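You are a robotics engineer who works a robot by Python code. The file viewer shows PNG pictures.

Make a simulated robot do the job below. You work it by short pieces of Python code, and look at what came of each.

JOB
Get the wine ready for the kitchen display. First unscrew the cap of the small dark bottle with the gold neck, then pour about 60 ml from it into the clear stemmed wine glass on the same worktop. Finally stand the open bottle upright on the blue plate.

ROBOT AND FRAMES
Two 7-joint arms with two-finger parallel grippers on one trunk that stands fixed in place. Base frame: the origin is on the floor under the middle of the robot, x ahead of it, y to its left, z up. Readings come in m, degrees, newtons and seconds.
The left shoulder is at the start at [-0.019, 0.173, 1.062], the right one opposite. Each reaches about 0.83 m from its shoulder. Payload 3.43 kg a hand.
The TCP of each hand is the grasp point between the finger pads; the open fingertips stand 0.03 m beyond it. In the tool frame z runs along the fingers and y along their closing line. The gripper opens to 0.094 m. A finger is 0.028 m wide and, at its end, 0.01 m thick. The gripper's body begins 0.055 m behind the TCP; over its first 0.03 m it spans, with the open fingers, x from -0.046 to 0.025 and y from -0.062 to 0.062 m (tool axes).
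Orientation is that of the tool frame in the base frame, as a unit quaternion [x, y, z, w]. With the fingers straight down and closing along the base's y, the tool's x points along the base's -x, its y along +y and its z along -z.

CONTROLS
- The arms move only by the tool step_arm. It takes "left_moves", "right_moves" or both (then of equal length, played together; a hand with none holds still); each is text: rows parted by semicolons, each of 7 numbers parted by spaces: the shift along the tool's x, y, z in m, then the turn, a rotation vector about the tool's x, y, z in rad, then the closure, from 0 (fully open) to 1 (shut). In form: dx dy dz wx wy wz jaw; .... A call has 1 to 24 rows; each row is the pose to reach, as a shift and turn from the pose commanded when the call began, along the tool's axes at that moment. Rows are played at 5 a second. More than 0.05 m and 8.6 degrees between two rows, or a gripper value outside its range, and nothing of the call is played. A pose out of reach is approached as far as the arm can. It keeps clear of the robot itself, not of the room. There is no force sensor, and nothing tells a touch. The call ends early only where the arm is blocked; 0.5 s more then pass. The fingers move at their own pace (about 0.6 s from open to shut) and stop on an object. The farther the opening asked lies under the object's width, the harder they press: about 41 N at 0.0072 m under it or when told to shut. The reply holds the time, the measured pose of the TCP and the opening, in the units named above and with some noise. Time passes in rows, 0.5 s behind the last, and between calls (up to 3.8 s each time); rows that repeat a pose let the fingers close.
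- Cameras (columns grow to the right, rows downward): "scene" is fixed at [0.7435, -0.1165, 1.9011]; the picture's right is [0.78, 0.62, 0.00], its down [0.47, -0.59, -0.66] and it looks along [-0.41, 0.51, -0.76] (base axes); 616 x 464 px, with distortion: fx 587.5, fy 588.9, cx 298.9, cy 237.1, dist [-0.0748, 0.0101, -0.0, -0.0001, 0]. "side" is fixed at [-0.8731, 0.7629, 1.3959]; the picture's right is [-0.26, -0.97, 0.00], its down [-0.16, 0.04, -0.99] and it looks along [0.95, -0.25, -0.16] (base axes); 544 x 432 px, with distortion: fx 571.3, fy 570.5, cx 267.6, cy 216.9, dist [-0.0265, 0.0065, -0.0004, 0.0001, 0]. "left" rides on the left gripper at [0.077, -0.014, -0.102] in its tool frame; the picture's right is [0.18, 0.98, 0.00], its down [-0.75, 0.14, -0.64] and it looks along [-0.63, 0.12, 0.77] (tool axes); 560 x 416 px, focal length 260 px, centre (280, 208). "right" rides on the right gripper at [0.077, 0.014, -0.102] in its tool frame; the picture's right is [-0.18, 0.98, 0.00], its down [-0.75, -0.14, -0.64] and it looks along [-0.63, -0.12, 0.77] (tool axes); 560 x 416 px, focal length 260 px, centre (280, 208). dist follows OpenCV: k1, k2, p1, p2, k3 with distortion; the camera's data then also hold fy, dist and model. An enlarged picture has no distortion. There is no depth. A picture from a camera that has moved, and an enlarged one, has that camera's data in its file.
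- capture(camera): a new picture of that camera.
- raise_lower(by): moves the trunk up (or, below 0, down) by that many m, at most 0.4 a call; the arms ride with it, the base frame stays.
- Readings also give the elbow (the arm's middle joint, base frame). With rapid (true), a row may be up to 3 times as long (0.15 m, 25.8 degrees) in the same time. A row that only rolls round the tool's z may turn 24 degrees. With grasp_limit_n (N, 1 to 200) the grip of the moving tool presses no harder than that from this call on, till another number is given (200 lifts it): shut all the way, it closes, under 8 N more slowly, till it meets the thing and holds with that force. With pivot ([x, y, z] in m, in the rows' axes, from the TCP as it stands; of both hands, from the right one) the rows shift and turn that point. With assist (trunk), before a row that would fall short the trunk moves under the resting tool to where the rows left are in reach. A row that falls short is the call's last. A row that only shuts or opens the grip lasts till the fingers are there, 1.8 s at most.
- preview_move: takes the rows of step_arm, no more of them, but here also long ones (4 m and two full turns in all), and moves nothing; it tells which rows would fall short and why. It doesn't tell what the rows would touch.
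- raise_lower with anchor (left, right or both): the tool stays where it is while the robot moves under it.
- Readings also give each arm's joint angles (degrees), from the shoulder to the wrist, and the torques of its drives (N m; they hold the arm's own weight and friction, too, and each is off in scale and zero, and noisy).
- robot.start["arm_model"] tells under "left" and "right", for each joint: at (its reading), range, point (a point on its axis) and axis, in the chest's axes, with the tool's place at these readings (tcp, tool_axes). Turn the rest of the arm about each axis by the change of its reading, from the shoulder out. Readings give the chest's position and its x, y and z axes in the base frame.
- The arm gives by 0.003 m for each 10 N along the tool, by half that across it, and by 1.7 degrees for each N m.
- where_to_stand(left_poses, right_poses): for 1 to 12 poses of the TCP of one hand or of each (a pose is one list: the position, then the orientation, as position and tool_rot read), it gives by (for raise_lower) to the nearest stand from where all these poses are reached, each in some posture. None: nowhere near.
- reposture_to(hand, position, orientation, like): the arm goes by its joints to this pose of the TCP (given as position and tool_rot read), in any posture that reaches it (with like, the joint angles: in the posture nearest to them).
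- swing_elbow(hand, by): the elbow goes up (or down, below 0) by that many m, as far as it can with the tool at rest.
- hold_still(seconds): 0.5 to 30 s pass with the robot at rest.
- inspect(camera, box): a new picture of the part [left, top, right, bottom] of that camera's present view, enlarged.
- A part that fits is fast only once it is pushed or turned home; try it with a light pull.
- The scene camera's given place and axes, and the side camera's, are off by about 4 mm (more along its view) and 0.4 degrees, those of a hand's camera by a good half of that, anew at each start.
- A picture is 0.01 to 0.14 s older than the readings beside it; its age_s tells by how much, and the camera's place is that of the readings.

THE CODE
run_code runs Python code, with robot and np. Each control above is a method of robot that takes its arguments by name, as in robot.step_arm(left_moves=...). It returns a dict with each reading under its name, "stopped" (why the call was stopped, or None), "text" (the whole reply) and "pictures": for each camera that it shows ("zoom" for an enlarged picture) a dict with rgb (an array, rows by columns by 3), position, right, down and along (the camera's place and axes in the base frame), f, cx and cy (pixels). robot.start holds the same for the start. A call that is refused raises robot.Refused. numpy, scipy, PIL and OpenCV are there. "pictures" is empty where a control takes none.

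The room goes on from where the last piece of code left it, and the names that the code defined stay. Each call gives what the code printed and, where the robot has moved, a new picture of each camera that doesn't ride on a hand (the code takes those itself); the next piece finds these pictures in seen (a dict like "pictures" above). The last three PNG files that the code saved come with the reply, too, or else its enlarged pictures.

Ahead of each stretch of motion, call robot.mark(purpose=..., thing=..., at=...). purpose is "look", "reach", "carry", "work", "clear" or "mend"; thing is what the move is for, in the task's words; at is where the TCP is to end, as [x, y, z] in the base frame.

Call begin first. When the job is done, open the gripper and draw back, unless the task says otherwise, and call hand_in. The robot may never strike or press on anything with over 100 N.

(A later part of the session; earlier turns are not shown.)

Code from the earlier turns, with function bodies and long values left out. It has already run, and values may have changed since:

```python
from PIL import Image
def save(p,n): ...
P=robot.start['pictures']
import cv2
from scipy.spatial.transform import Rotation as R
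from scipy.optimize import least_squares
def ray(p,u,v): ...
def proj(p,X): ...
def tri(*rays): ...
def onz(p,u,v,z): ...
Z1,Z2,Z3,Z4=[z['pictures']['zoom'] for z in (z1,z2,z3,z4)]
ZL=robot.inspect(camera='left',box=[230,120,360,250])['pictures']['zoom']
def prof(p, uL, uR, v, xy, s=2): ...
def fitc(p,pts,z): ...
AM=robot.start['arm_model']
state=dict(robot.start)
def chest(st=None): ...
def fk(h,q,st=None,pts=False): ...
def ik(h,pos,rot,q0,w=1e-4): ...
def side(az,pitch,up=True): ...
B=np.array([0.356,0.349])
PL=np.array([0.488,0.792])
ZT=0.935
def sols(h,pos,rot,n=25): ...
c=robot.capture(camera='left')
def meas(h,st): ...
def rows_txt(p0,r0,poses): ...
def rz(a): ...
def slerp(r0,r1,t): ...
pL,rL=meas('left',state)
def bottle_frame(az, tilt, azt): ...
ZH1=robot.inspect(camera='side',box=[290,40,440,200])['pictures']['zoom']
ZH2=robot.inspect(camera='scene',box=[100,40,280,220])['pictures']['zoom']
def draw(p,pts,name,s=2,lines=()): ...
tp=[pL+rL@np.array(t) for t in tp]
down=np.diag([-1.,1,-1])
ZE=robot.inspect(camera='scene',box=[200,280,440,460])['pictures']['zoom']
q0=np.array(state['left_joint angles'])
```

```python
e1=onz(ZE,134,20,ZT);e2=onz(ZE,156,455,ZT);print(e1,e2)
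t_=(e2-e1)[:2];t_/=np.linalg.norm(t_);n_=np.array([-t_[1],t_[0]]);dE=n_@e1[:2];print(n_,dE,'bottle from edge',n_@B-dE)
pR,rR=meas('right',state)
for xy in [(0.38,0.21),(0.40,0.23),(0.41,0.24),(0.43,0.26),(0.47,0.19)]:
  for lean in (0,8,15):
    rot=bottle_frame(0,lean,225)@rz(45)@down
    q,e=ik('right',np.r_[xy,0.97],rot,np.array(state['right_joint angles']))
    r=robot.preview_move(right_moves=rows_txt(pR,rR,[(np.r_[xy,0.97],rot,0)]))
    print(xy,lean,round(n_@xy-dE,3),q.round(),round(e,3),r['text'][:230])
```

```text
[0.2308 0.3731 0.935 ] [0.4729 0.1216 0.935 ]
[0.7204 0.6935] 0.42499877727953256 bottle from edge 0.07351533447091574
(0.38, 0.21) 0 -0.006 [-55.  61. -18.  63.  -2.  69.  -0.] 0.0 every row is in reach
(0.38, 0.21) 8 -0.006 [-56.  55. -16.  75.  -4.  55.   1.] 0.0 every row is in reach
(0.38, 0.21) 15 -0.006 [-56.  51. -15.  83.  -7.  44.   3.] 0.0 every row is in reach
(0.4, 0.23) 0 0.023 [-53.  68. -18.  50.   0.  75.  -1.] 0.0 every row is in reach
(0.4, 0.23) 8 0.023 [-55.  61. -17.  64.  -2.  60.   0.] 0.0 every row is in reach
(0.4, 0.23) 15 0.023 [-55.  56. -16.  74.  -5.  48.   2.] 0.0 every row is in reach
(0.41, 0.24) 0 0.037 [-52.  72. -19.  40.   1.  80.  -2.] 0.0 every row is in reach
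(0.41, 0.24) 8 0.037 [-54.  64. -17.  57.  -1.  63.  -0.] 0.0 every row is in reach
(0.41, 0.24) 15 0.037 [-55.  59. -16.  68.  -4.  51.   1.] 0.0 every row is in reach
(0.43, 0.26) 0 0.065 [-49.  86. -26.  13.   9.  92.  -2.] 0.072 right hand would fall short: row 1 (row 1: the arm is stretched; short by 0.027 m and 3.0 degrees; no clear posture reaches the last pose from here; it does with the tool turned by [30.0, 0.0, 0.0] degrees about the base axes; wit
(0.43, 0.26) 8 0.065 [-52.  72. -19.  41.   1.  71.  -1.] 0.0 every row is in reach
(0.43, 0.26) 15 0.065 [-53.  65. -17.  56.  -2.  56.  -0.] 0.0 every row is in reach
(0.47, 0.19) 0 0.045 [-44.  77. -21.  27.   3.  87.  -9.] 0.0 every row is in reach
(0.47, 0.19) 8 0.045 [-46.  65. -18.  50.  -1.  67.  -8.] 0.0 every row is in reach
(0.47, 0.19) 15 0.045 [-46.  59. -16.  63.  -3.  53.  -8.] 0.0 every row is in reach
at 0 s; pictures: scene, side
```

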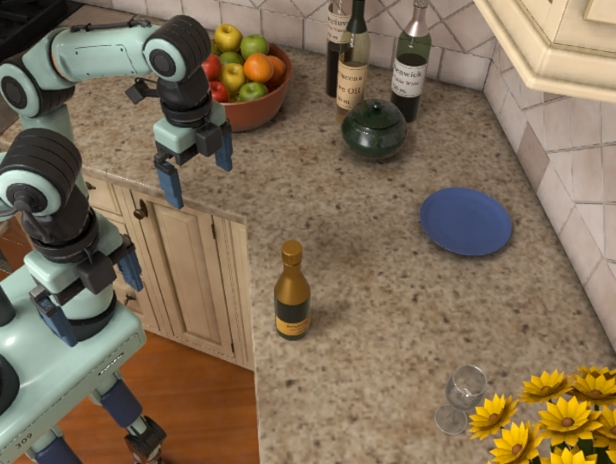

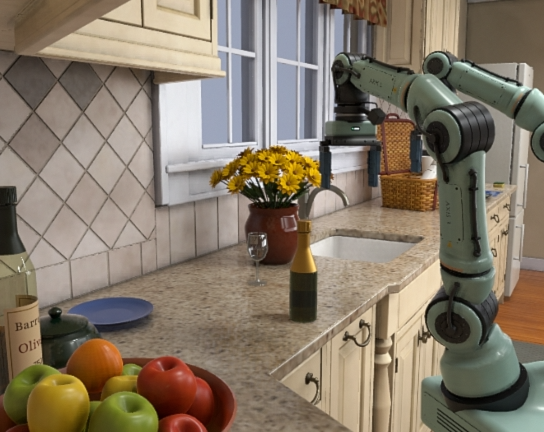

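```python
def box(x0,x1,y0,y1,z0,z1,st=0.006):
    g=[np.linspace(a,b,max(2,int((b-a)/st)+1)) for a,b in((x0,x1),(y0,y1),(z0,z1))]
    return np.array(np.meshgrid(*g)).reshape(3,-1).T
def handpts(h='left',op=0.094):
    s=-1 if h=='left' else 1
    P_=[box(-.014,.014,op/2,op/2+.014,-.055,.03),box(-.014,.014,-op/2-.014,-op/2,-.055,.03),
        box(-.025,.025,-.055,.055,-.11,-.055),box(-.046,-.02,-.018,.018,-.105,-.055),box(-.04,.04,-.04,.04,-.24,-.11,.012),
        box(.065,.103,s*.016-.018,s*.016+.018,-.13,-.095)]
    return np.vstack(P_)
HP=handpts()
bz=np.array([0,.124,.178,.21,.24]);br=np.array([.0322,.0322,.0144,.0165,.0165])
def bdist(X,base=np.r_[B,ZT],ax=np.array([0,0,1.])):
    d=X-base; z=d@ax; r=np.linalg.norm(d-np.outer(z,ax),axis=1)
    dr=r-np.interp(z,bz,br); dz=np.maximum(z-.24,0)
    return np.where(dz>0,np.hypot(np.maximum(dr,0),dz),dr).min()
for az,pit,back,zz in [(15,35,.09,1.13),(5,30,.085,1.10),(0,30,.09,1.11),(10,40,.10,1.15),(10,45,.11,1.16)]:
    rt=side(az,pit,False); a=np.radians(az)
    pre=np.r_[B-back*np.array([np.cos(a),np.sin(a)]),zz]
    q,e=ik('left',pre,rt,np.array([30,-10,0,135,-10,-30,0.]),w=1e-3)
    print(az,pit,pre,q.round(),round(e,3),fk('left',q,pts=True)[2][3])
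    for t in np.linspace(0,1,7):
        p,r,ps,_=fk('left',q0+(q-q0)*t,pts=True); X=p+HP@r.T; print('   ',p.round(3),r[:,2].round(2),round(bdist(X),3),round(X[:,2].min(),3))
```

```text
15 35 [0.2691 0.3257 1.13  ] [ 24. -39.   4. 146. -13.   8.  -4.] 0.004 [-0.1602  0.1967  1.3524]
    [0.213 0.295 1.296] [ 0. -0. -1.] 0.144 1.266
    [0.237 0.307 1.26 ] [ 0.15  0.06 -0.99] 0.105 1.225
    [0.256 0.319 1.227] [ 0.29  0.11 -0.95] 0.076 1.19
    [0.269 0.328 1.197] [ 0.43  0.15 -0.89] 0.059 1.159
    [0.275 0.333 1.171] [ 0.57  0.18 -0.81] 0.054 1.134
    [0.275 0.332 1.148] [ 0.69  0.2  -0.7 ] 0.052 1.114
    [0.269 0.326 1.13 ] [ 0.79  0.21 -0.57] 0.059 1.1
5 30 [0.2713 0.3416 1.1   ] [ -2. -38. -26. 146. -20.   4. -17.] 0.094 [-0.1739  0.2871  1.3227]
    [0.213 0.295 1.296] [ 0. -0. -1.] 0.144 1.266
    [0.234 0.321 1.26 ] [ 0.16  0.05 -0.99] 0.108 1.225
    [0.251 0.344 1.225] [ 0.32  0.09 -0.94] 0.081 1.187
    [0.262 0.361 1.191] [ 0.47  0.11 -0.87] 0.055 1.153
    [0.271 0.369 1.159] [ 0.62  0.11 -0.78] 0.041 1.122
    [0.275 0.364 1.129] [ 0.74  0.09 -0.66] 0.04 1.095
    [0.275 0.346 1.104] [ 0.85  0.06 -0.52] 0.047 1.066
0 30 [0.266 0.349 1.11 ] [ -8. -43. -31. 145. -20.   9. -24.] 0.006 [-0.1947  0.3049  1.3002]
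    [0.213 0.295 1.296] [ 0. -0. -1.] 0.144 1.266
    [0.229 0.32  1.264] [ 0.17  0.05 -0.98] 0.114 1.229
    [0.241 0.344 1.233] [ 0.34  0.08 -0.94] 0.092 1.195
    [0.25  0.363 1.202] [ 0.49  0.09 -0.86] 0.067 1.163
    [0.257 0.371 1.17 ] [ 0.64  0.08 -0.77] 0.055 1.132
    [0.263 0.367 1.138] [ 0.76  0.05 -0.64] 0.051 1.104
    [0.266 0.349 1.11 ] [ 0.87  0.   -0.5 ] 0.057 1.068
10 40 [0.2575 0.3316 1.15  ] [ 17. -41.  -3. 139. -10.  23. -12.] 0.003 [-0.1773  0.2163  1.3412]
    [0.213 0.295 1.296] [ 0. -0. -1.] 0.144 1.266
    [0.23  0.305 1.267] [ 0.14  0.04 -0.99] 0.114 1.233
    [0.243 0.316 1.24 ] [ 0.27  0.07 -0.96] 0.09 1.203
    [0.252 0.325 1.215] [ 0.41  0.1  -0.91] 0.074 1.177
    [0.258 0.331 1.191] [ 0.53  0.12 -0.84] 0.067 1.154
    [0.259 0.334 1.169] [ 0.65  0.13 -0.75] 0.065 1.135
    [0.258 0.332 1.15 ] [ 0.75  0.13 -0.64] 0.066 1.12
10 45 [0.2477 0.3299 1.16  ] [ 19. -41.  -0. 135.  -9.  32. -13.] 0.003 [-0.1762  0.2082  1.3429]
    [0.213 0.295 1.296] [ 0. -0. -1.] 0.144 1.266
    [0.226 0.303 1.27 ] [ 0.12  0.04 -0.99] 0.119 1.237
    [0.236 0.312 1.246] [ 0.25  0.07 -0.97] 0.098 1.21
    [0.243 0.32  1.222] [ 0.37  0.09 -0.93] 0.083 1.186
    [0.248 0.326 1.2  ] [ 0.48  0.1  -0.87] 0.075 1.164
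    [0.249 0.33  1.179] [ 0.6   0.12 -0.8 ] 0.074 1.145
    [0.248 0.33  1.16 ] [ 0.7   0.12 -0.71] 0.075 1.129
at 0 s; pictures: none, as the robot has not moved
```

```python
def track(h,seq,q,n=6,verbose=True):
    p0,r0=fk(h,q)
    for p1,r1,*_ in seq:
        emax=0
        for t in np.linspace(0,1,n+1)[1:]:
            q,e=ik(h,p0+(p1-p0)*t,slerp(r0,r1,t),q,w=5e-4);emax=max(e,emax)
        p0,r0=p1,r1
        if verbose: print(p1.round(3),q.round(),round(emax,3),fk(h,q,pts=True)[2][3].round(2))
    return q
AZ=-12;PIT=25
rg_=side(AZ,PIT,False); fw=np.array([np.cos(np.radians(AZ)),np.sin(np.radians(AZ)),0])
g=np.r_[B,1.021]-0.004*fw
pre=g-0.07*fw+[0,0,0.075]
def route(rg_,g,pre):
  return [(pre,rg_,0),(g,rg_,0),
     (np.array([0.40,0.28,1.05]),bottle_frame(0,25,-132)@rg_,0),
     (np.array([0.5,0.42,1.05]),side(15,PIT,False),0),
     (np.array([0.59,0.51,1.06]),bottle_frame(0,40,-58)@side(25,PIT,False),0),
     (np.array([0.61,0.50,1.08]),bottle_frame(0,82,-58)@side(25,PIT,False),0),
     (np.array([0.57,0.55,1.06]),side(35,PIT,False),0),
     (np.r_[PL-.005,1.06],side(50,PIT,False),0),(np.r_[PL-.005,1.026],side(50,PIT,False),0)]
seq=route(rg_,g,pre)
track('left',seq,q0)
print()
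qa,e=ik('left',pre,rg_,np.array([30,-20,0,140,-60,-30,30.]),w=1e-3);print(qa.round(),e)
for t in np.linspace(0,1,9):
    p,r,ps,_=fk('left',q0+(qa-q0)*t,pts=True); X=p+HP@r.T; print('   ',p.round(3),r[:,2].round(2),round(bdist(X),3),round(X[:,2].min(),3))
track('left',seq,qa)
X=g+HP@rg_.T;print(bdist(X),X[:,2].min()-ZT,bdist(g+HP[HP[:,2]<-.0551]@rg_.T))
print(robot.preview_move(left_moves=rows_txt(pL,rL,seq))['text'])
```

```text
[0.284 0.364 1.096] [-24. -44. -51. 139.  15.  14. -75.] 0.001 [-0.18  0.36  1.27]
[0.352 0.35  1.021] [-56. -43. -78. 138.  12.  -5. -80.] 0.0 [-0.1   0.44  1.23]
[0.4  0.28 1.05] [-78. -44. -86. 145.   0. -39. -87.] 0.0 [-0.02  0.46  1.2 ]
[0.5  0.42 1.05] [ -96.  -34. -102.  113.   39.  -31.  -84.] 0.0 [0.05 0.43 1.24]
[0.59 0.51 1.06] [-128.  -44. -122.   80.   50.  -53. -133.] 0.0 [0.16 0.41 1.2 ]
[0.61 0.5  1.08] [-128.  -59. -107.   79.   21.  -74. -171.] 0.179 [0.19 0.42 1.12]
[0.57 0.55 1.06] [-116.  -80.  -66.   80.   31.  -66. -137.] 0.037 [0.14 0.45 1.02]
[0.483 0.787 1.06 ] [-117.  -72.  -60.   35.   40.  -45. -160.] 0.001 [0.15 0.45 1.07]
[0.483 0.787 1.026] [-115.  -76.  -61.   38.   38.  -43. -157.] 0.0 [0.14 0.46 1.05]

[  42.  -20.  -12.  139. -101.  -48.   48.] 0.003612057132604394
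    [0.213 0.295 1.296] [ 0. -0. -1.] 0.144 1.266
    [0.246 0.371 1.264] [ 0.13  0.24 -0.96] 0.083 1.22
    [0.266 0.443 1.244] [ 0.23  0.47 -0.86] 0.065 1.191
    [0.281 0.497 1.232] [ 0.34  0.62 -0.71] 0.098 1.175
    [0.296 0.525 1.218] [ 0.48  0.67 -0.57] 0.104 1.162
    [0.311 0.525 1.195] [ 0.64  0.6  -0.48] 0.092 1.141
    [0.318 0.495 1.162] [ 0.79  0.42 -0.45] 0.069 1.108
    [0.311 0.439 1.125] [ 0.88  0.14 -0.44] 0.018 1.07
    [0.284 0.364 1.096] [ 0.89 -0.19 -0.42] 0.042 1.043
[0.284 0.364 1.096] [  42.  -20.  -12.  139. -101.  -48.   49.] 0.0 [-0.06  0.24  1.38]
[0.352 0.35  1.021] [ 37.  -1.  -8. 138. -75. -44.  24.] 0.0 [0.02 0.31 1.35]
[0.4  0.28 1.05] [ 27.   4.   1. 145. -34. -55. -26.] 0.0 [0.05 0.31 1.35]
[0.5  0.42 1.05] [ 25.  13.   0. 113. -10. -21. -11.] 0.0 [0.1  0.32 1.33]
[0.59 0.51 1.06] [-17.  47. -64.  80.  37.  -5. -51.] 0.001 [0.24 0.2  1.25]
[0.61 0.5  1.08] [ -22.   79. -100.   72.   38.    5.  -50.] 0.0 [0.29 0.11 1.13]
[0.57 0.55 1.06] [ 10.  31. -25.  80.  31.  -9. -32.] 0.001 [0.18 0.31 1.28]
[0.483 0.787 1.06 ] [ 38.  49. -30.  35.  32.  16. -19.] 0.001 [0.19 0.4  1.16]
[0.483 0.787 1.026] [ 39.  51. -25.  38.  33.  11. -24.] 0.0 [0.19 0.41 1.15]
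0.01127261019716954 0.03279903280059138 0.01778127015357068
left hand would fall short: row 6, 7 (row 6: joint 1, 7 at its end (1 is at the shoulder); short by 0.009 m and 11.0 degrees; another posture of the arm reaches the last pose; with assist the robot looks for a place from which the rows are in reach)
at 0 s; pictures: scene, side
```

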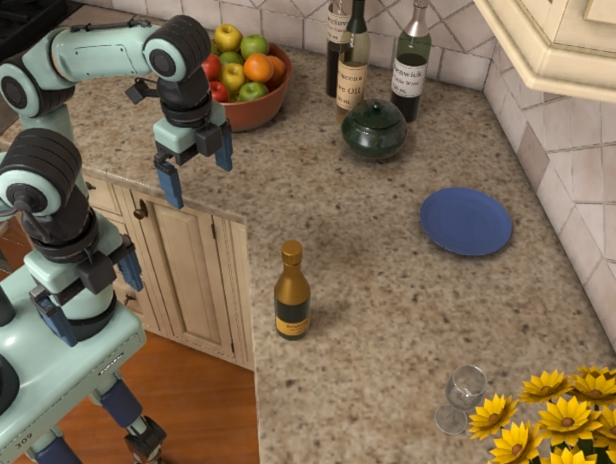

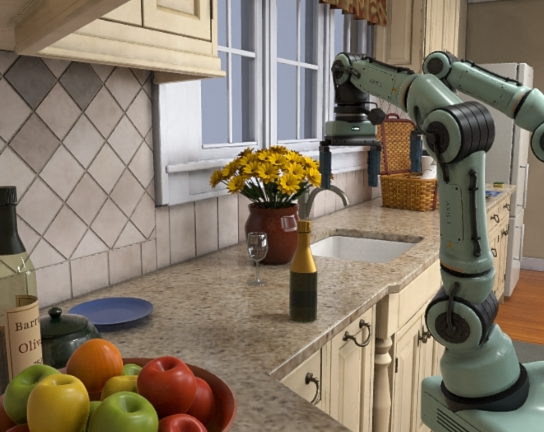

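```python
def route(AZ,PIT,azp=25,dp=-58,capP=(0.42,0.27,1.05),azc=None):
  rg_=side(AZ,PIT,False); fw=np.array([np.cos(np.radians(AZ)),np.sin(np.radians(AZ)),0])
  g=np.r_[B,1.021]-0.004*fw
  azc=AZ if azc is None else azc
  return [(g-0.075*fw+[0,0,0.12],side(AZ,PIT+12,False),0),(g-0.035*fw+[0,0,0.06],side(AZ,PIT+3,False),0),(g,rg_,0),
     (np.array(capP),bottle_frame(0,25,-135)@side(azc,PIT,False),0),
     (np.array([0.5,0.42,1.05]),side(15,PIT,False),0),
     (np.array([0.59,0.51,1.06]),bottle_frame(0,40,dp)@side(azp,PIT,False),0),
     (np.array([0.61,0.50,1.08]),bottle_frame(0,82,dp)@side(azp,PIT,False),0),
     (np.array([0.57,0.55,1.06]),side(35,PIT,False),0),
     (np.r_[PL-.005,1.06],side(50,PIT,False),0),(np.r_[PL-.005,1.026],side(50,PIT,False),0)]
for AZ in (5,15,25):
    seq=route(AZ,27,azc=0); print('AZ',AZ)
    track('left',seq,q0)
    print(robot.preview_move(left_moves=rows_txt(pL,rL,seq))['text'])
```

```text
AZ 5
[0.277 0.342 1.141] [ 17. -36.  -7. 137.   6.  20. -35.] 0.0 [-0.15  0.23  1.35]
[0.317 0.346 1.081] [-10. -27. -32. 145.   3.  -8. -40.] 0.0 [-0.12  0.31  1.34]
[0.352 0.349 1.021] [-44. -17. -71. 145. -13. -27. -29.] 0.0 [-0.04  0.36  1.33]
[0.42 0.27 1.05] [-103.  -21. -111.  146.   -2.  -61.  -56.] 0.061 [0.06 0.39 1.29]
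[0.5  0.42 1.05] [-109.  -20. -125.  112.   27.  -21.  -59.] 0.001 [0.07 0.38 1.3 ]
[0.59 0.51 1.06] [-128.  -46. -120.   78.   52.  -55. -137.] 0.001 [0.16 0.41 1.19]
[0.61 0.5  1.08] [-128.  -60. -106.   79.   20.  -75. -171.] 0.224 [0.19 0.42 1.12]
[0.57 0.55 1.06] [-117.  -79.  -65.   79.   33.  -68. -139.] 0.085 [0.15 0.45 1.03]
[0.483 0.787 1.06 ] [-119.  -71.  -60.   31.   42.  -46. -163.] 0.001 [0.15 0.45 1.08]
[0.483 0.787 1.026] [-117.  -74.  -60.   35.   40.  -45. -160.] 0.0 [0.15 0.45 1.06]
every row is in reach
AZ 15
[0.28  0.329 1.141] [ 30. -37.   9. 140.   0.  15. -15.] 0.0 [-0.14  0.19  1.36]
[0.318 0.339 1.081] [ 25. -22.   2. 146.  -5. -12. -14.] 0.088 [-0.08  0.24  1.37]
[0.352 0.348 1.021] [ 31.  -5.   4. 146. -10. -33. -12.] 0.114 [0.01 0.29 1.36]
[0.42 0.27 1.05] [ 25.   9.  11. 146.  -8. -62. -35.] 0.122 [0.08 0.31 1.34]
[0.5  0.42 1.05] [ 32.  13.   8. 112.  -4. -18. -18.] 0.0 [0.09 0.33 1.33]
[0.59 0.51 1.06] [-19.  50. -68.  78.  50.  -1. -60.] 0.001 [0.25 0.19 1.25]
[0.61 0.5  1.08] [ -21.   83. -105.   70.   45.   10.  -52.] 0.0 [0.3  0.11 1.12]
[0.57 0.55 1.06] [  9.  31. -27.  79.  45.  -6. -45.] 0.002 [0.19 0.31 1.28]
[0.483 0.787 1.06 ] [ 36.  53. -44.  31.  46.  23. -21.] 0.001 [0.19 0.4  1.15]
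[0.483 0.787 1.026] [ 36.  53. -39.  35.  48.  17. -27.] 0.0 [0.2  0.4  1.15]
left hand would fall short: row 2, 3, 4 (row 2: joint 4 at its end (1 is at the shoulder); short by 0.012 m and 2.0 degrees; another posture of the arm reaches the last pose; with assist the robot looks for a place from which the rows are in reach)
AZ 25
[0.284 0.316 1.141] [ 45. -40.  25. 141.  -3.  13.   3.] 0.0 [-0.12  0.13  1.37]
[0.321 0.333 1.081] [ 63. -28.  39. 146.  -6. -13.   6.] 0.132 [-0.04  0.16  1.38]
[0.352 0.347 1.021] [104. -21.  77. 146.  -5. -35.   7.] 0.158 [0.06 0.19 1.38]
[0.42 0.27 1.05] [125. -33. 100. 146. -16. -70.   2.] 0.159 [0.13 0.14 1.35]
[0.5  0.42 1.05] [128. -32.  90. 118. -46. -26.  51.] 0.46 [0.13 0.16 1.35]
[0.59 0.51 1.06] [128. -43.  90. 107.  11.  -6. -23.] 1.362 [0.16 0.11 1.32]
[0.61 0.5  1.08] [ 128.  -53.   90.  105.   64.  -12. -104.] 1.428 [0.18 0.07 1.29]
[0.57 0.55 1.06] [128. -27.  90. 109. -18.  -8.  30.] 1.468 [0.12 0.18 1.35]
[0.483 0.787 1.06 ] [  62.   58.   70.   31.   85.  -34. -153.] 1.693 [0.14 0.45 1.12]
[0.483 0.787 1.026] [  64.   59.   67.   35.   82.  -30. -147.] 0.0 [0.14 0.45 1.11]
left hand would fall short: row 2, 3, 4 (row 2: joint 4 at its end (1 is at the shoulder); short by 0.025 m and 3.0 degrees; another posture of the arm reaches the last pose; with assist the robot looks for a place from which the rows are in reach)
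at 0 s; pictures: scene, side
```

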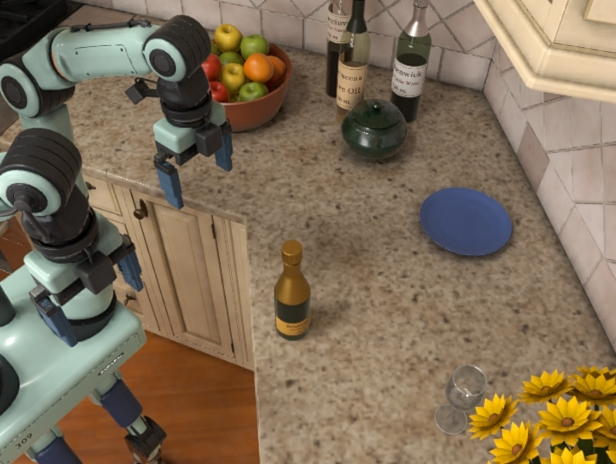

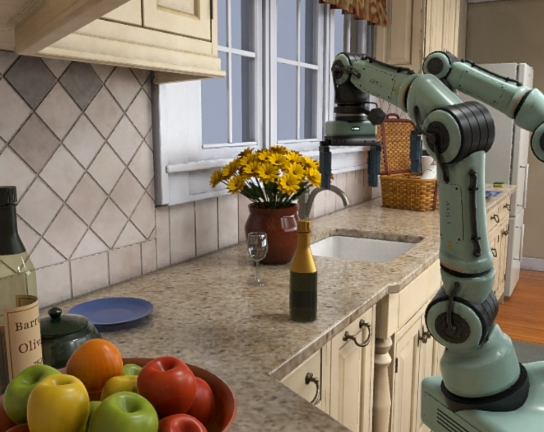

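```python
def ikfix(h,pos,rot,q0,idx,val):
    rg=np.array(AM[h]['range'])
    def f(q):
        p,r=fk(h,q); return np.r_[(p-pos)*10,R.from_matrix(rot.T@r).as_rotvec()*2,0.01*(q[idx]-val)]
    s=least_squares(f,np.clip(q0,rg[:,0]+1.1,rg[:,1]-1.1),bounds=(rg[:,0]+1,rg[:,1]-1),x_scale=50);return s.x,np.linalg.norm(s.fun[:6])
for AZ,PIT,back,up_,j3 in [(-5,27,.085,.085,-15),(-5,27,.09,.09,-22),(-2,29,.085,.085,-15)]:
    seq=route(AZ,PIT,azc=-10); g=seq[2][0]; rg_=seq[2][1]; fw=np.array([np.cos(np.radians(AZ)),np.sin(np.radians(AZ)),0])
    pre=g-back*fw+[0,0,up_]; rp=side(AZ,PIT+3,False)
    qa,e=ikfix('left',pre,rp,np.array([30,-20,0,140,-60,-30,30.]),2,j3);print('pre',pre,qa.round(),e)
    for t in np.linspace(0,1,9):
        p,r,ps,_=fk('left',q0+(qa-q0)*t,pts=True); X=p+HP@r.T; print('   ',p.round(3),r[:,2].round(2),round(bdist(X),3),round(X[:,2].min(),3))
    track('left',seq[2:],qa)
```

```text
pre [0.2673 0.3568 1.106 ] [  31.  -29.  -15.  142. -111.  -32.   65.] 2.5646137538610966e-09
    [0.213 0.295 1.296] [ 0. -0. -1.] 0.144 1.266
    [0.234 0.368 1.269] [ 0.11  0.26 -0.96] 0.094 1.224
    [0.246 0.435 1.256] [ 0.19  0.49 -0.85] 0.079 1.202
    [0.255 0.487 1.25 ] [ 0.29  0.66 -0.7 ] 0.11 1.193
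    [0.267 0.514 1.242] [ 0.42  0.72 -0.55] 0.118 1.187
    [0.281 0.513 1.223] [ 0.59  0.67 -0.46] 0.105 1.172
    [0.292 0.485 1.191] [ 0.75  0.51 -0.43] 0.072 1.135
    [0.29  0.431 1.149] [ 0.85  0.25 -0.46] 0.022 1.096
    [0.267 0.357 1.106] [ 0.86 -0.08 -0.5 ] 0.055 1.064
[0.352 0.349 1.021] [ 25.  -3. -15. 141. -63. -37.  18.] 0.0 [0.01 0.3  1.36]
[0.42 0.27 1.05] [ 15.   6.  -5. 143. -25. -54. -28.] 0.0 [0.07 0.3  1.35]
[0.5  0.42 1.05] [ 18.  13.  -7. 112. -12. -18.  -8.] 0.0 [0.1  0.31 1.33]
[0.59 0.51 1.06] [-19.  50. -69.  78.  23.  -1. -33.] 0.001 [0.25 0.19 1.25]
[0.61 0.5  1.08] [ -22.   79. -100.   70.   20.    8.  -31.] 0.0 [0.29 0.12 1.13]
[0.57 0.55 1.06] [  5.  32. -32.  79.  26.  -4. -23.] 0.001 [0.19 0.3  1.28]
[0.483 0.787 1.06 ] [ 39.  51. -30.  31.  27.  21. -14.] 0.001 [0.19 0.41 1.15]
[0.483 0.787 1.026] [ 40.  52. -27.  35.  28.  15. -18.] 0.0 [0.19 0.41 1.15]
pre [0.2624 0.3572 1.111 ] [  20.  -33.  -22.  142. -120.  -27.   73.] 9.43144764932656e-11
    [0.213 0.295 1.296] [ 0. -0. -1.] 0.144 1.266
    [0.229 0.37  1.273] [ 0.1   0.27 -0.96] 0.098 1.227
    [0.237 0.439 1.264] [ 0.18  0.52 -0.84] 0.091 1.21
    [0.244 0.49  1.262] [ 0.28  0.68 -0.67] 0.124 1.206
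    [0.256 0.517 1.258] [ 0.42  0.75 -0.52] 0.133 1.204
    [0.272 0.517 1.241] [ 0.59  0.69 -0.42] 0.119 1.183
    [0.285 0.488 1.208] [ 0.75  0.53 -0.39] 0.081 1.145
    [0.285 0.433 1.161] [ 0.86  0.26 -0.43] 0.026 1.105
    [0.262 0.357 1.111] [ 0.86 -0.08 -0.5 ] 0.061 1.069
[0.352 0.349 1.021] [  8.  -4. -31. 141. -62. -36.  17.] 0.001 [0.01 0.3  1.36]
[0.42 0.27 1.05] [ -1.   6. -22. 143. -26. -55. -26.] 0.0 [0.07 0.29 1.35]
[0.5  0.42 1.05] [  5.  13. -21. 112. -19. -19.   2.] 0.0 [0.1  0.3  1.33]
[0.59 0.51 1.06] [-19.  50. -69.  78.   5.  -1. -15.] 0.001 [0.25 0.19 1.25]
[0.61 0.5  1.08] [-22.  77. -97.  70.   1.   8. -15.] 0.0 [0.29 0.12 1.14]
[0.57 0.55 1.06] [  4.  33. -36.  79.  10.  -4.  -5.] 0.001 [0.19 0.29 1.28]
[0.483 0.787 1.06 ] [ 42.  50. -19.  31.  11.  20.  -7.] 0.001 [0.18 0.41 1.16]
[0.483 0.787 1.026] [ 42.  51. -17.  35.  11.  14.  -8.] 0.0 [0.18 0.41 1.15]
pre [0.2671 0.3521 1.106 ] [  26.  -32.  -15.  143. -116.  -25.   74.] 1.124513011221175e-13
    [0.213 0.295 1.296] [ 0. -0. -1.] 0.144 1.266
    [0.23  0.366 1.271] [ 0.09  0.26 -0.96] 0.098 1.226
    [0.239 0.431 1.259] [ 0.17  0.5  -0.85] 0.083 1.205
    [0.247 0.481 1.255] [ 0.27  0.67 -0.69] 0.113 1.199
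    [0.26  0.507 1.249] [ 0.4   0.74 -0.54] 0.12 1.195
    [0.275 0.506 1.232] [ 0.56  0.7  -0.44] 0.106 1.179
    [0.288 0.478 1.2  ] [ 0.73  0.54 -0.42] 0.07 1.142
    [0.288 0.425 1.155] [ 0.84  0.29 -0.46] 0.018 1.103
    [0.267 0.352 1.106] [ 0.85 -0.03 -0.53] 0.055 1.069
[0.352 0.349 1.021] [ 20.  -5. -17. 142. -56. -32.  15.] 0.001 [0.   0.3  1.36]
[0.42 0.27 1.05] [ 12.   5.  -7. 143. -23. -51. -28.] 0.0 [0.06 0.3  1.35]
[0.5  0.42 1.05] [ 16.  12.  -9. 111. -11. -15.  -7.] 0.0 [0.1  0.31 1.33]
[0.59 0.51 1.06] [-19.  52. -71.  76.  15.   3. -23.] 0.001 [0.25 0.19 1.24]
[0.61 0.5  1.08] [-21.  79. -99.  69.   9.  11. -21.] 0.0 [0.29 0.12 1.13]
[0.57 0.55 1.06] [  3.  33. -36.  77.  22.  -0. -18.] 0.001 [0.19 0.29 1.27]
[0.483 0.787 1.06 ] [ 40.  53. -31.  24.  26.  26. -10.] 0.002 [0.19 0.41 1.14]
[0.483 0.787 1.026] [ 40.  53. -28.  31.  26.  20. -14.] 0.0 [0.19 0.41 1.14]
at 0 s; pictures: none, as the robot has not moved
```

```python
def hd(az): return np.array([np.cos(np.radians(az)),np.sin(np.radians(az)),0])
AZ,PIT=2,29
rg_=side(AZ,PIT,False); g=np.r_[B,1.021]-0.008*hd(AZ)
print('body clearance',bdist(g+HP[HP[:,2]<-.0551]@rg_.T),(g+HP@rg_.T)[:,2].min()-ZT)
rest=route(AZ,PIT,azc=-12,capP=(0.42,0.275,1.05))[3:]
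for az0,pit0,back,up_,j1 in [(12,38,.08,.10,35),(12,38,.08,.10,45),(8,36,.078,.09,35),(15,42,.085,.12,45)]:
    pre=np.r_[B,1.021]-back*hd(az0)+[0,0,up_]; rp=side(az0,pit0,False)
    qa,e=ikfix('left',pre,rp,np.array([30,-30,0,140,-20,15,0.]),0,j1);print('pre',pre,qa.round(),e)
    for t in np.linspace(0,1,5):
        p,r,ps,_=fk('left',q0+(qa-q0)*t,pts=True); X=p+HP@r.T; print('   ',p.round(3),r[:,2].round(2),round(bdist(X),3),round(X[:,2].min(),3))
    track('left',[(g,rg_,0)]+rest[:4],qa,n=10)
    print(robot.preview_move(left_moves=rows_txt(pL,rL,[(pre,rp,0),(g,rg_,0)]+rest))['text'])
```

```text
body clearance 0.01775800078568885 0.041971084088044064
pre [0.2777 0.3324 1.121 ] [ 35. -36.   7. 143.  35.  13. -55.] 2.443659742854954e-09
    [0.213 0.295 1.296] [ 0. -0. -1.] 0.144 1.266
    [0.258 0.279 1.243] [ 0.24 -0.11 -0.96] 0.065 1.205
    [0.29  0.275 1.2  ] [ 0.49 -0.16 -0.86] 0.019 1.162
    [0.301 0.294 1.163] [ 0.69 -0.07 -0.72] 0.006 1.128
    [0.278 0.332 1.121] [ 0.77  0.16 -0.62] 0.053 1.091
[0.348 0.349 1.021] [-49. -28. -72. 144.   6. -20. -55.] 0.001 [-0.07  0.39  1.29]
[0.42  0.275 1.05 ] [-84. -27. -94. 142.  -7. -40. -65.] 0.0 [0.01 0.41 1.28]
[0.5  0.42 1.05] [-108.  -20. -122.  111.   37.  -19.  -69.] 0.0 [0.07 0.38 1.3 ]
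[0.59 0.51 1.06] [-128.  -48. -116.   76.   52.  -59. -141.] 0.001 [0.17 0.41 1.18]
[0.61 0.5  1.08] [-128.  -60. -106.   79.   20.  -77. -171.] 0.271 [0.19 0.42 1.12]
every row is in reach
pre [0.2777 0.3324 1.121 ] [ 45. -37.  13. 143.  54.  17. -73.] 3.660802011036387e-14
    [0.213 0.295 1.296] [ 0. -0. -1.] 0.144 1.266
    [0.259 0.266 1.244] [ 0.24 -0.18 -0.95] 0.066 1.203
    [0.295 0.255 1.206] [ 0.5  -0.26 -0.82] 0.033 1.164
    [0.308 0.28  1.17 ] [ 0.72 -0.14 -0.68] 0.0 1.134
    [0.278 0.332 1.121] [ 0.77  0.16 -0.62] 0.053 1.091
[0.348 0.349 1.021] [-53. -34. -72. 144.  22. -22. -74.] 0.001 [-0.08  0.42  1.27]
[0.42  0.275 1.05 ] [-83. -37. -89. 142.   3. -40. -82.] 0.0 [0.01 0.45 1.23]
[0.5  0.42 1.05] [-101.  -26. -110.  111.   46.  -24.  -83.] 0.0 [0.06 0.41 1.27]
[0.59 0.51 1.06] [-128.  -48. -116.   76.   52.  -59. -141.] 0.0 [0.17 0.41 1.18]
[0.61 0.5  1.08] [-128.  -60. -106.   79.   20.  -77. -171.] 0.271 [0.19 0.42 1.12]
every row is in reach
pre [0.2788 0.3381 1.111 ] [ 35. -34.   3. 144.  61.  15. -87.] 5.764212110986375e-09
    [0.213 0.295 1.296] [ 0. -0. -1.] 0.144 1.266
    [0.262 0.264 1.243] [ 0.26 -0.23 -0.94] 0.062 1.201
    [0.3   0.254 1.207] [ 0.54 -0.33 -0.78] 0.035 1.166
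    [0.313 0.284 1.172] [ 0.76 -0.2  -0.61] -0.005 1.136
    [0.279 0.338 1.111] [ 0.8   0.11 -0.59] 0.048 1.082
[0.348 0.349 1.021] [-55. -38. -72. 144.  31. -24. -85.] 0.002 [-0.09  0.43  1.25]
[0.42  0.275 1.05 ] [-84. -43. -86. 142.   9. -40. -92.] 0.0 [0.   0.46 1.21]
[0.5  0.42 1.05] [ -97.  -32. -103.  111.   50.  -29.  -92.] 0.0 [0.05 0.43 1.25]
[0.59 0.51 1.06] [-128.  -48. -116.   76.   52.  -59. -141.] 0.0 [0.17 0.41 1.18]
[0.61 0.5  1.08] [-128.  -60. -106.   79.   20.  -77. -171.] 0.271 [0.19 0.42 1.12]
every row is in reach
pre [0.2739 0.327  1.141 ] [ 45. -40.  16. 139.  27.  22. -40.] 1.785960050965879e-10
    [0.213 0.295 1.296] [ 0. -0. -1.] 0.144 1.266
    [0.25  0.284 1.249] [ 0.21 -0.06 -0.98] 0.079 1.213
    [0.277 0.281 1.208] [ 0.43 -0.08 -0.9 ] 0.036 1.171
    [0.288 0.296 1.174] [ 0.61  0.   -0.79] 0.025 1.139
    [0.274 0.327 1.141] [ 0.72  0.19 -0.67] 0.055 1.111
[0.348 0.349 1.021] [-47. -25. -71. 144.  -3. -20. -45.] 0.001 [-0.06  0.38  1.31]
[0.42  0.275 1.05 ] [-85. -22. -97. 142. -12. -41. -56.] 0.0 [0.02 0.39 1.3 ]
[0.5  0.42 1.05] [-112.  -18. -127.  111.   33.  -18.  -63.] 0.0 [0.07 0.37 1.3 ]
[0.59 0.51 1.06] [-128.  -48. -116.   76.   52.  -59. -141.] 0.001 [0.17 0.41 1.18]
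[0.61 0.5  1.08] [-128.  -60. -106.   79.   20.  -77. -171.] 0.271 [0.19 0.42 1.12]
every row is in reach
at 0 s; pictures: scene, side
```

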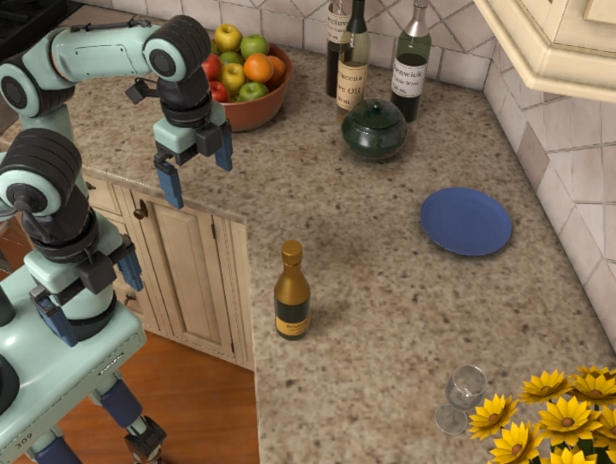

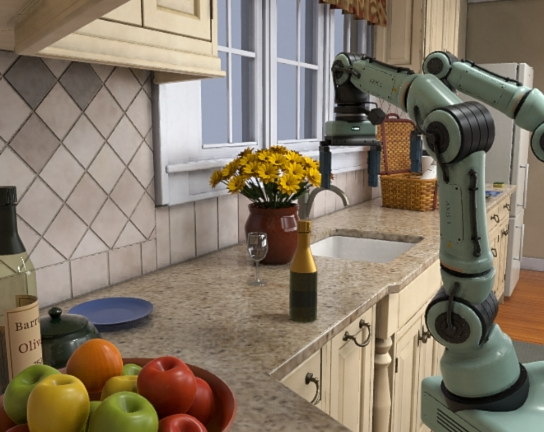

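```python
from scipy.interpolate import CubicSpline, PchipInterpolator
cmd={}
for h in ('left','right'):
    p,r=meas(h,state); pf,rf=fk(h,state[h+'_joint angles'])
    cmd[h]=[(p+pf)/2,slerp(r,R.from_matrix(rf).as_matrix(),.5),0.0]
def ease(n):
    t=np.linspace(0,1,n+1)[1:]; return 0.35*t+0.65*(3*t*t-2*t**3)
def path(h,wps,n,jaw=None,start=None,ts=None):
    p0,r0,j0=start or cmd[h]
    W=[(p0,r0)]+[(np.array(w[0],float),w[1]) for w in wps]
    rv=np.array([R.from_matrix(r0.T@w[1]).as_rotvec() for w in W]); ps=np.array([w[0] for w in W])
    d=[max(np.linalg.norm(ps[i+1]-ps[i])/0.05,np.degrees(np.linalg.norm(R.from_matrix(W[i][1].T@W[i+1][1]).as_rotvec()))/8.6,1e-3) for i in range(len(wps))]
    s=np.r_[0,np.cumsum(d)]/np.sum(d) if ts is None else np.r_[0,ts]
    fp=PchipInterpolator(s,ps); fr=PchipInterpolator(s,rv)
    j1=j0 if jaw is None else jaw
    return [(fp(t),r0@R.from_rotvec(fr(t)).as_matrix(),j0+(j1-j0)*t) for t in ease(n)]
def steps(h,poses):
    a=[cmd[h]]+list(poses)
    return (round(max(np.linalg.norm(a[i+1][0]-a[i][0]) for i in range(len(poses))),4),
            round(max(np.degrees(np.linalg.norm(R.from_matrix(a[i][1].T@a[i+1][1]).as_rotvec())) for i in range(len(poses))),2))
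def report(r,hs=('left','right')):
    for h in hs:
        p,ro=meas(h,r); print(h,p,'err',((p-cmd[h][0])*1000).round(1),np.degrees(R.from_matrix(cmd[h][1].T@ro).as_rotvec()).round(1),'open',r[h+'_opening'],'q',r[h+'_joint angles'],'elb',r[h+'_elbow'])
    print('t',r['clock'],'stopped',r['stopped'],'chest',r['chest position'])
log=[]
def go(left=None,right=None,quiet=False,**kw):
    a={}
    if left: a['left_moves']=rows_txt(cmd['left'][0],cmd['left'][1],left)
    if right: a['right_moves']=rows_txt(cmd['right'][0],cmd['right'][1],right)
    r=robot.step_arm(**a,**kw)
    if left: cmd['left']=list(left[-1])
    if right: cmd['right']=list(right[-1])
    state.update({k:v for k,v in r.items() if k!='pictures'}); log.append(r)
    if not quiet: report(r,[h for h,x in (('left',left),('right',right)) if x])
    if r['stopped']: print(r['text'])
    return r
def prev(left=None,right=None):
    a={}
    if left: a['left_moves']=rows_txt(cmd['left'][0],cmd['left'][1],left)
    if right: a['right_moves']=rows_txt(cmd['right'][0],cmd['right'][1],right)
    return robot.preview_move(**a)['text']
pre=np.array([0.275,0.340,1.118]); rp=side(8,37,False)
pl=path('left',[(pre,rp)],10)
cl=[round(bdist(p+HP@r.T),3) for p,r,_ in pl];print(steps('left',pl),cl)
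assert min(cl)>0.035
robot.mark(purpose='reach',thing='small dark bottle with the gold neck',at=[float(x) for x in g])
r=go(left=pl); print(r['pictures'].keys())
L1=robot.capture(camera='left')['pictures']['left']; save(L1,'l1.png')
```

```text
(np.float64(0.0254), np.float64(7.03)) [np.float64(0.136), np.float64(0.122), np.float64(0.106), np.float64(0.09), np.float64(0.076), np.float64(0.067), np.float64(0.061), np.float64(0.058), np.float64(0.056), np.float64(0.051)]
left [0.2736 0.343  1.12  ] err [-1.4  3.   2. ] [-0.2  0.   0. ] open 0.0939 q [16.4, -35.5, -8.4, 142.5, 4.7, 11.4, -32.9] elb [-0.155, 0.234, 1.3511]
t 2.5 stopped None chest [-0.049, 0.0, 1.0633]
dict_keys([])
at 3 s; pictures: scene, side, l1.png
```

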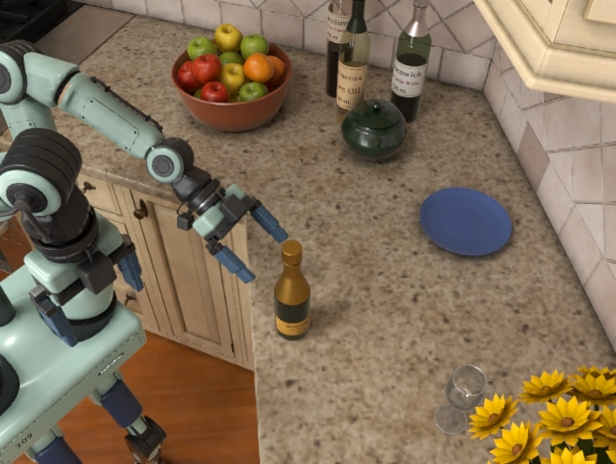

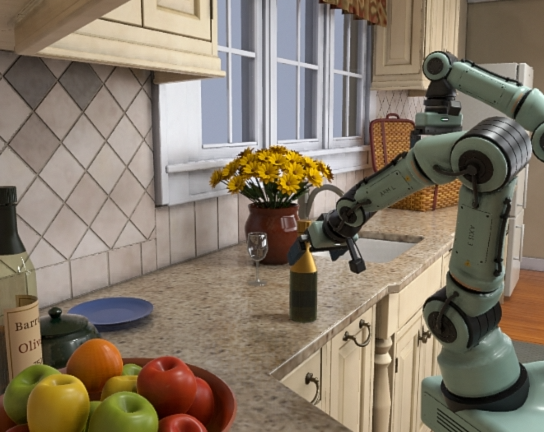

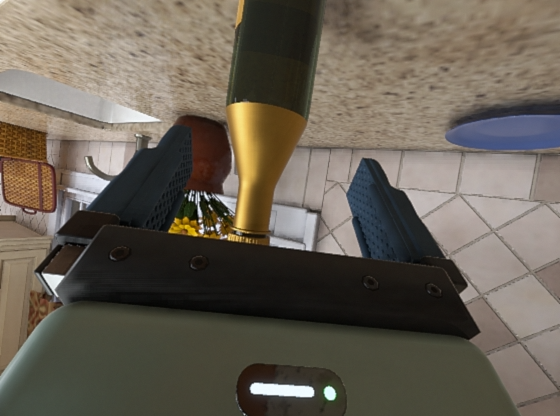

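```python
CAM={'left':np.array([0.077,-0.014,-0.102]),'right':np.array([0.077,0.014,-0.102])}
caps=[robot.capture(camera='left') for i in range(4)]
for c in caps: print(c['pictures']['left']['position'],c['pictures']['left']['along'],c['pictures']['left']['age_s'],c['text'])
print('fk',fk('left',state['left_joint angles'])[0], 'cmdcam',cmd['left'][0]+cmd['left'][1]@CAM['left'])
def circ(c,r,ax=np.array([0,0,1.]),n=60):
    a=np.cross(ax,[1,0,0.] if abs(ax[0])<.9 else [0,1,0.]);a/=np.linalg.norm(a);b=np.cross(ax,a);t=np.linspace(0,2*np.pi,n)
    return np.array(c)+r*(np.outer(np.cos(t),a)+np.outer(np.sin(t),b))
ZL2=robot.inspect(camera='left',box=[150,40,410,250])['pictures']['zoom']
draw(ZL2,[],'a.png',lines=[circ([*B,1.0594],.0322),circ([*B,1.148],.0164),circ([*B,1.1127],.0144)])
print(ZL2['f'],ZL2['cx'],ZL2['cy'],ZL2['position'])
```

```text
[0.1486 0.3099 1.1213] [0.9659 0.2559 0.0397] 0.043 taken
[0.1486 0.3099 1.1213] [0.9659 0.2559 0.0397] 0.043 taken
[0.1486 0.3099 1.1213] [0.9659 0.2559 0.0397] 0.043 taken
[0.1486 0.3099 1.1213] [0.9659 0.2559 0.0397] 0.043 taken
fk [0.2742 0.3428 1.1193] cmdcam [0.1504 0.3083 1.1179]
514.4 280.0 332.8 [0.1486 0.3099 1.1213]
at 3 s; pictures: a.png
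```

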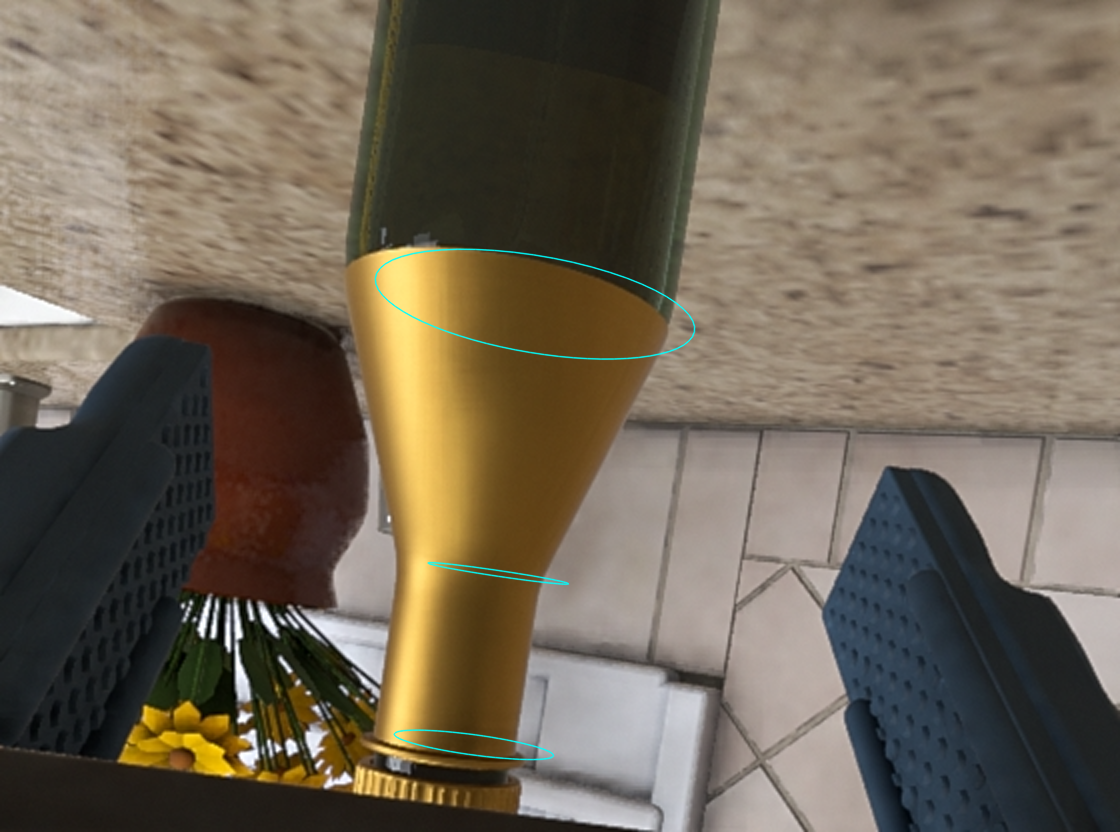

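```python
def toolcam(p,h):
    # nominal camera axes in the tool frame
    s=1 if h=='left' else -1
    return p
def camtool(h):
    p=P[h]; pos,rot=meas(h,robot.start)
    return {k:rot.T@p[k] for k in('right','down','along')}|{'position':rot.T@(p['position']-pos)}
CT={h:camtool(h) for h in('left','right')};print(CT)
def intool(p,h): 
    d=dict(p); d.update(CT[h]); return d
ZT2=intool(ZL2,'left')
def ony(p,u,v,y):
    o,d=ray(p,u,v);return o+d*(y-o[1])/d[1]
for u,v,y in [(889,467,.047),(823,610,.047),(210,347,-.047),(214,520,-.047)]:
    print(ony(ZT2,u/2-.25,v/2-.25,y))
Za=robot.inspect(camera='left',box=[130,115,230,215])['pictures']['zoom']
Zb=robot.inspect(camera='left',box=[320,140,420,240])['pictures']['zoom']
def rect(y): return np.array([[.014,y,-.03],[.014,y,.03],[-.014,y,.03],[-.014,y,-.03]])
draw(intool(Za,'left'),[],'a.png',lines=[rect(-.047)]);draw(intool(Zb,'left'),[],'b.png',lines=[rect(.047)])
```

```text
{'left': {'right': array([0.1807, 0.9836, 0.0003]), 'down': array([-0.7525,  0.1385, -0.6438]), 'along': array([-0.6334,  0.1162,  0.7652]), 'position': array([ 0.078 , -0.0142, -0.1041])}, 'right': {'right': array([-0.1868,  0.9824, -0.0007]), 'down': array([-0.7537, -0.1437, -0.6413]), 'along': array([-0.6302, -0.1193,  0.7673]), 'position': array([ 0.0758,  0.0149, -0.1024])}}
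[0.0129 0.047  0.0308]
[-0.0149  0.047   0.032 ]
[ 0.0201 -0.047   0.0169]
[-0.0041 -0.047   0.0157]
at 3 s; pictures: a.png, b.png
```

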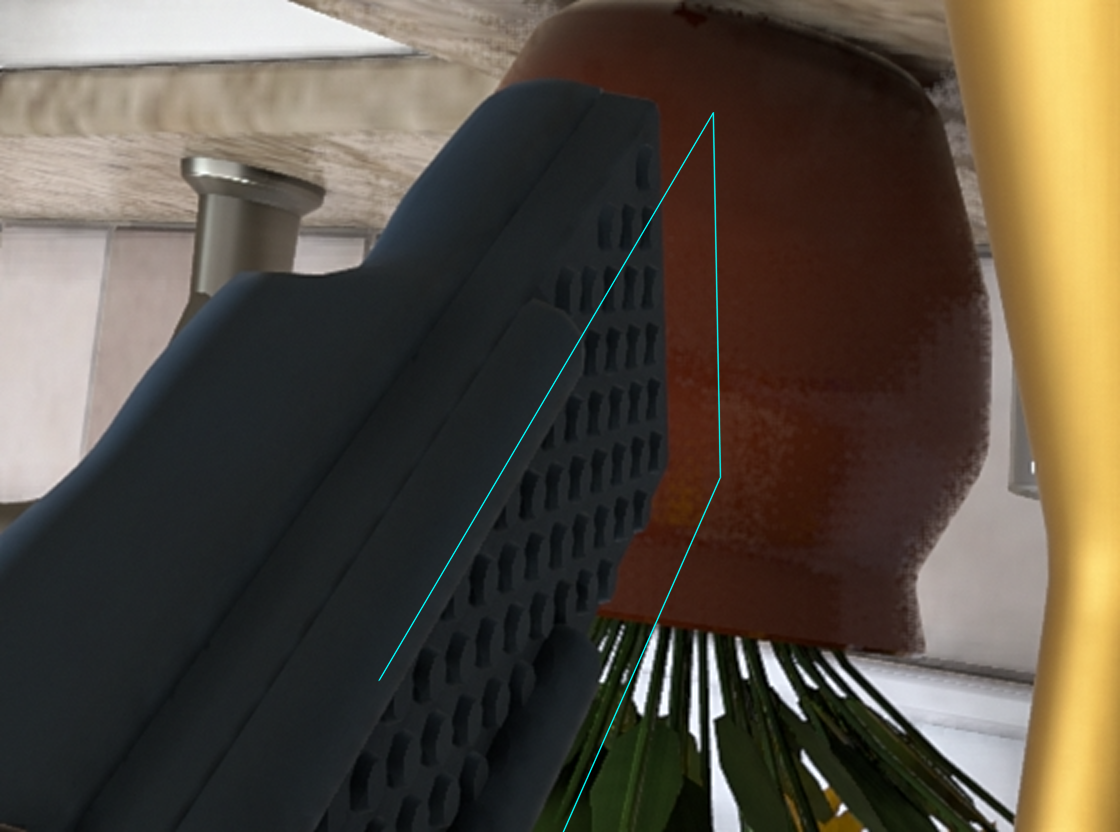

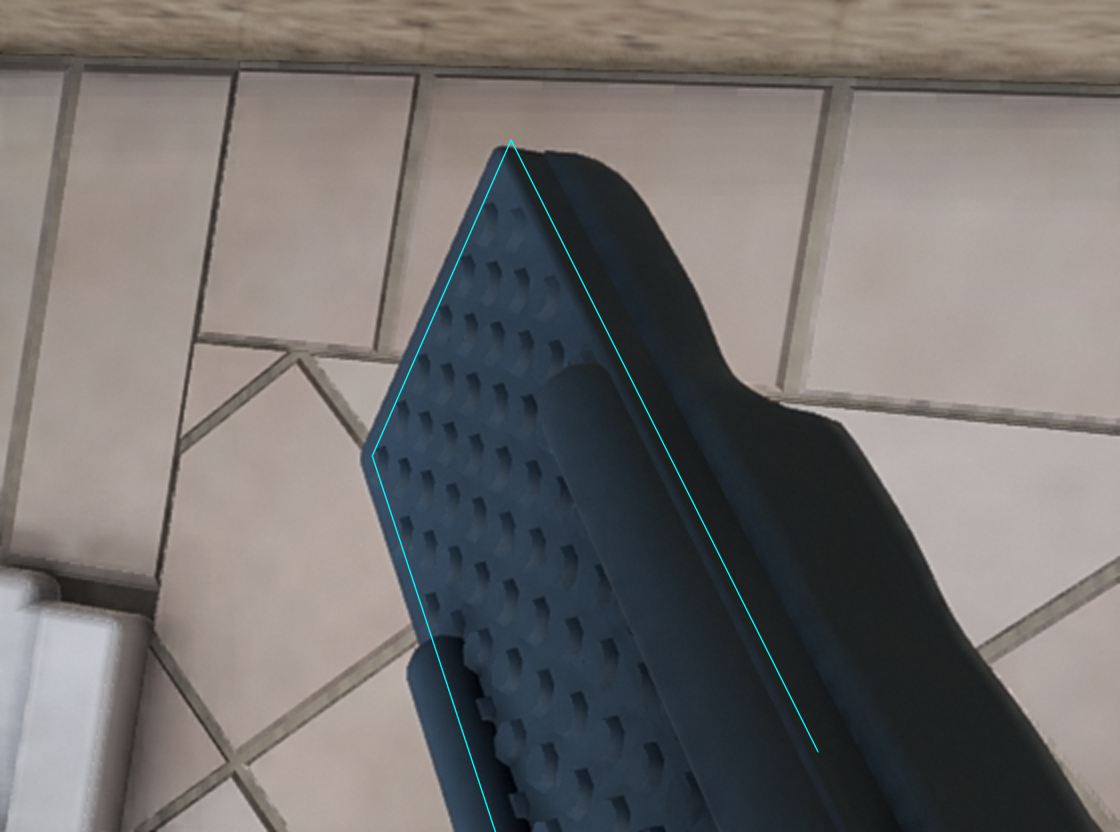

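```python
def nomcam(h):
    s=1 if h=='left' else -1
    al=np.array([-0.632,0.1175*s,0.766]);al/=np.linalg.norm(al)
    ri=np.array([0.1828*s,0.9832,0]);ri-=al*(ri@al);ri/=np.linalg.norm(ri)
    return {'position':CAM[h].copy(),'right':ri,'along':al,'down':np.cross(al,ri)}
CT={h:nomcam(h) for h in ('left','right')}
# fingertip corners seen (2x pictures)
obs=[(Za,(659,100),(.014,-1)),(Za,(667,467),(-.014,-1)),(Zb,(497,146),(.014,1)),(Zb,(361,458),(-.014,1))]
def calib(h,obs):
    n=nomcam(h)
    def cam(a):
        Q=R.from_rotvec(a[3:6]).as_matrix(); return {'position':n['position']+a[:3],**{k:Q@n[k] for k in('right','down','along')}}
    def f(a):
        c=cam(a);o=[]
        for z,(u,v),(x,s) in obs:
            d=dict(z);d.update(c); o+=list((proj(d,[x,s*(.047+a[6]),.03])[0]-[u/2-.25,v/2-.25])/2.0)
        return np.r_[o,a[:3]/.0024,a[3:6]/.0042,a[6]/.002]
    s=least_squares(f,np.zeros(7),x_scale=.002);print(s.x,s.fun.round(1));return cam(s.x)
CT['left']=calib('left',obs)
def inbase(p,h,pos,rot):
    d=dict(p); d['position']=pos+rot@CT[h]['position']
    for k in('right','down','along'): d[k]=rot@CT[h][k]
    return d
pm,rm=meas('left',state); pf,rf=fk('left',state['left_joint angles']); pm=(pm+pf)/2; rm=slerp(rm,R.from_matrix(rf).as_matrix(),.5)
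W=inbase(ZL2,'left',pm,rm)
def linedist(p,u,v,c,ax=np.array([0,0,1.]),s=2):
    o,d=ray(p,(u+.5)/s-.5,(v+.5)/s-.5); n=np.cross(d,ax);n/=np.linalg.norm(n); return abs((c-o)@n)
sil=[(347,255),(377,2),(670,310),(719,2)]
s=least_squares(lambda a:[linedist(W,u,v,np.r_[a,1])-.0322 for u,v in sil],B);print(s.x,s.fun)
draw(W,[],'a.png',lines=[circ([*s.x,1.0594],.0322),circ([*s.x,1.148],.0164),circ([*s.x,1.1524],.0165),circ([*s.x,1.1127],.0144)])
W0=inbase(ZL,'left',*meas('left',robot.start)); print(tri(ray(W0,288,358.5),ray(Z2,332.5,66)),onz(W0,288,358.5,1.1754))
```

```text
[ 0.0008  0.0017 -0.0018  0.0005 -0.0003 -0.0035  0.0013] [-0.4  0.2  0.4  0.3  0.5 -0.7 -0.4  0.3  0.3  0.7 -0.8  0.1 -0.1 -0.8  0.6]
[0.3522 0.3456] [-0.0004  0.0004 -0.0003  0.0002]
(array([0.3558, 0.3483, 1.1736]), [0.00309141118050036, 0.003091411180500267]) [0.3513 0.345  1.1754]
at 3 s; pictures: a.png
```

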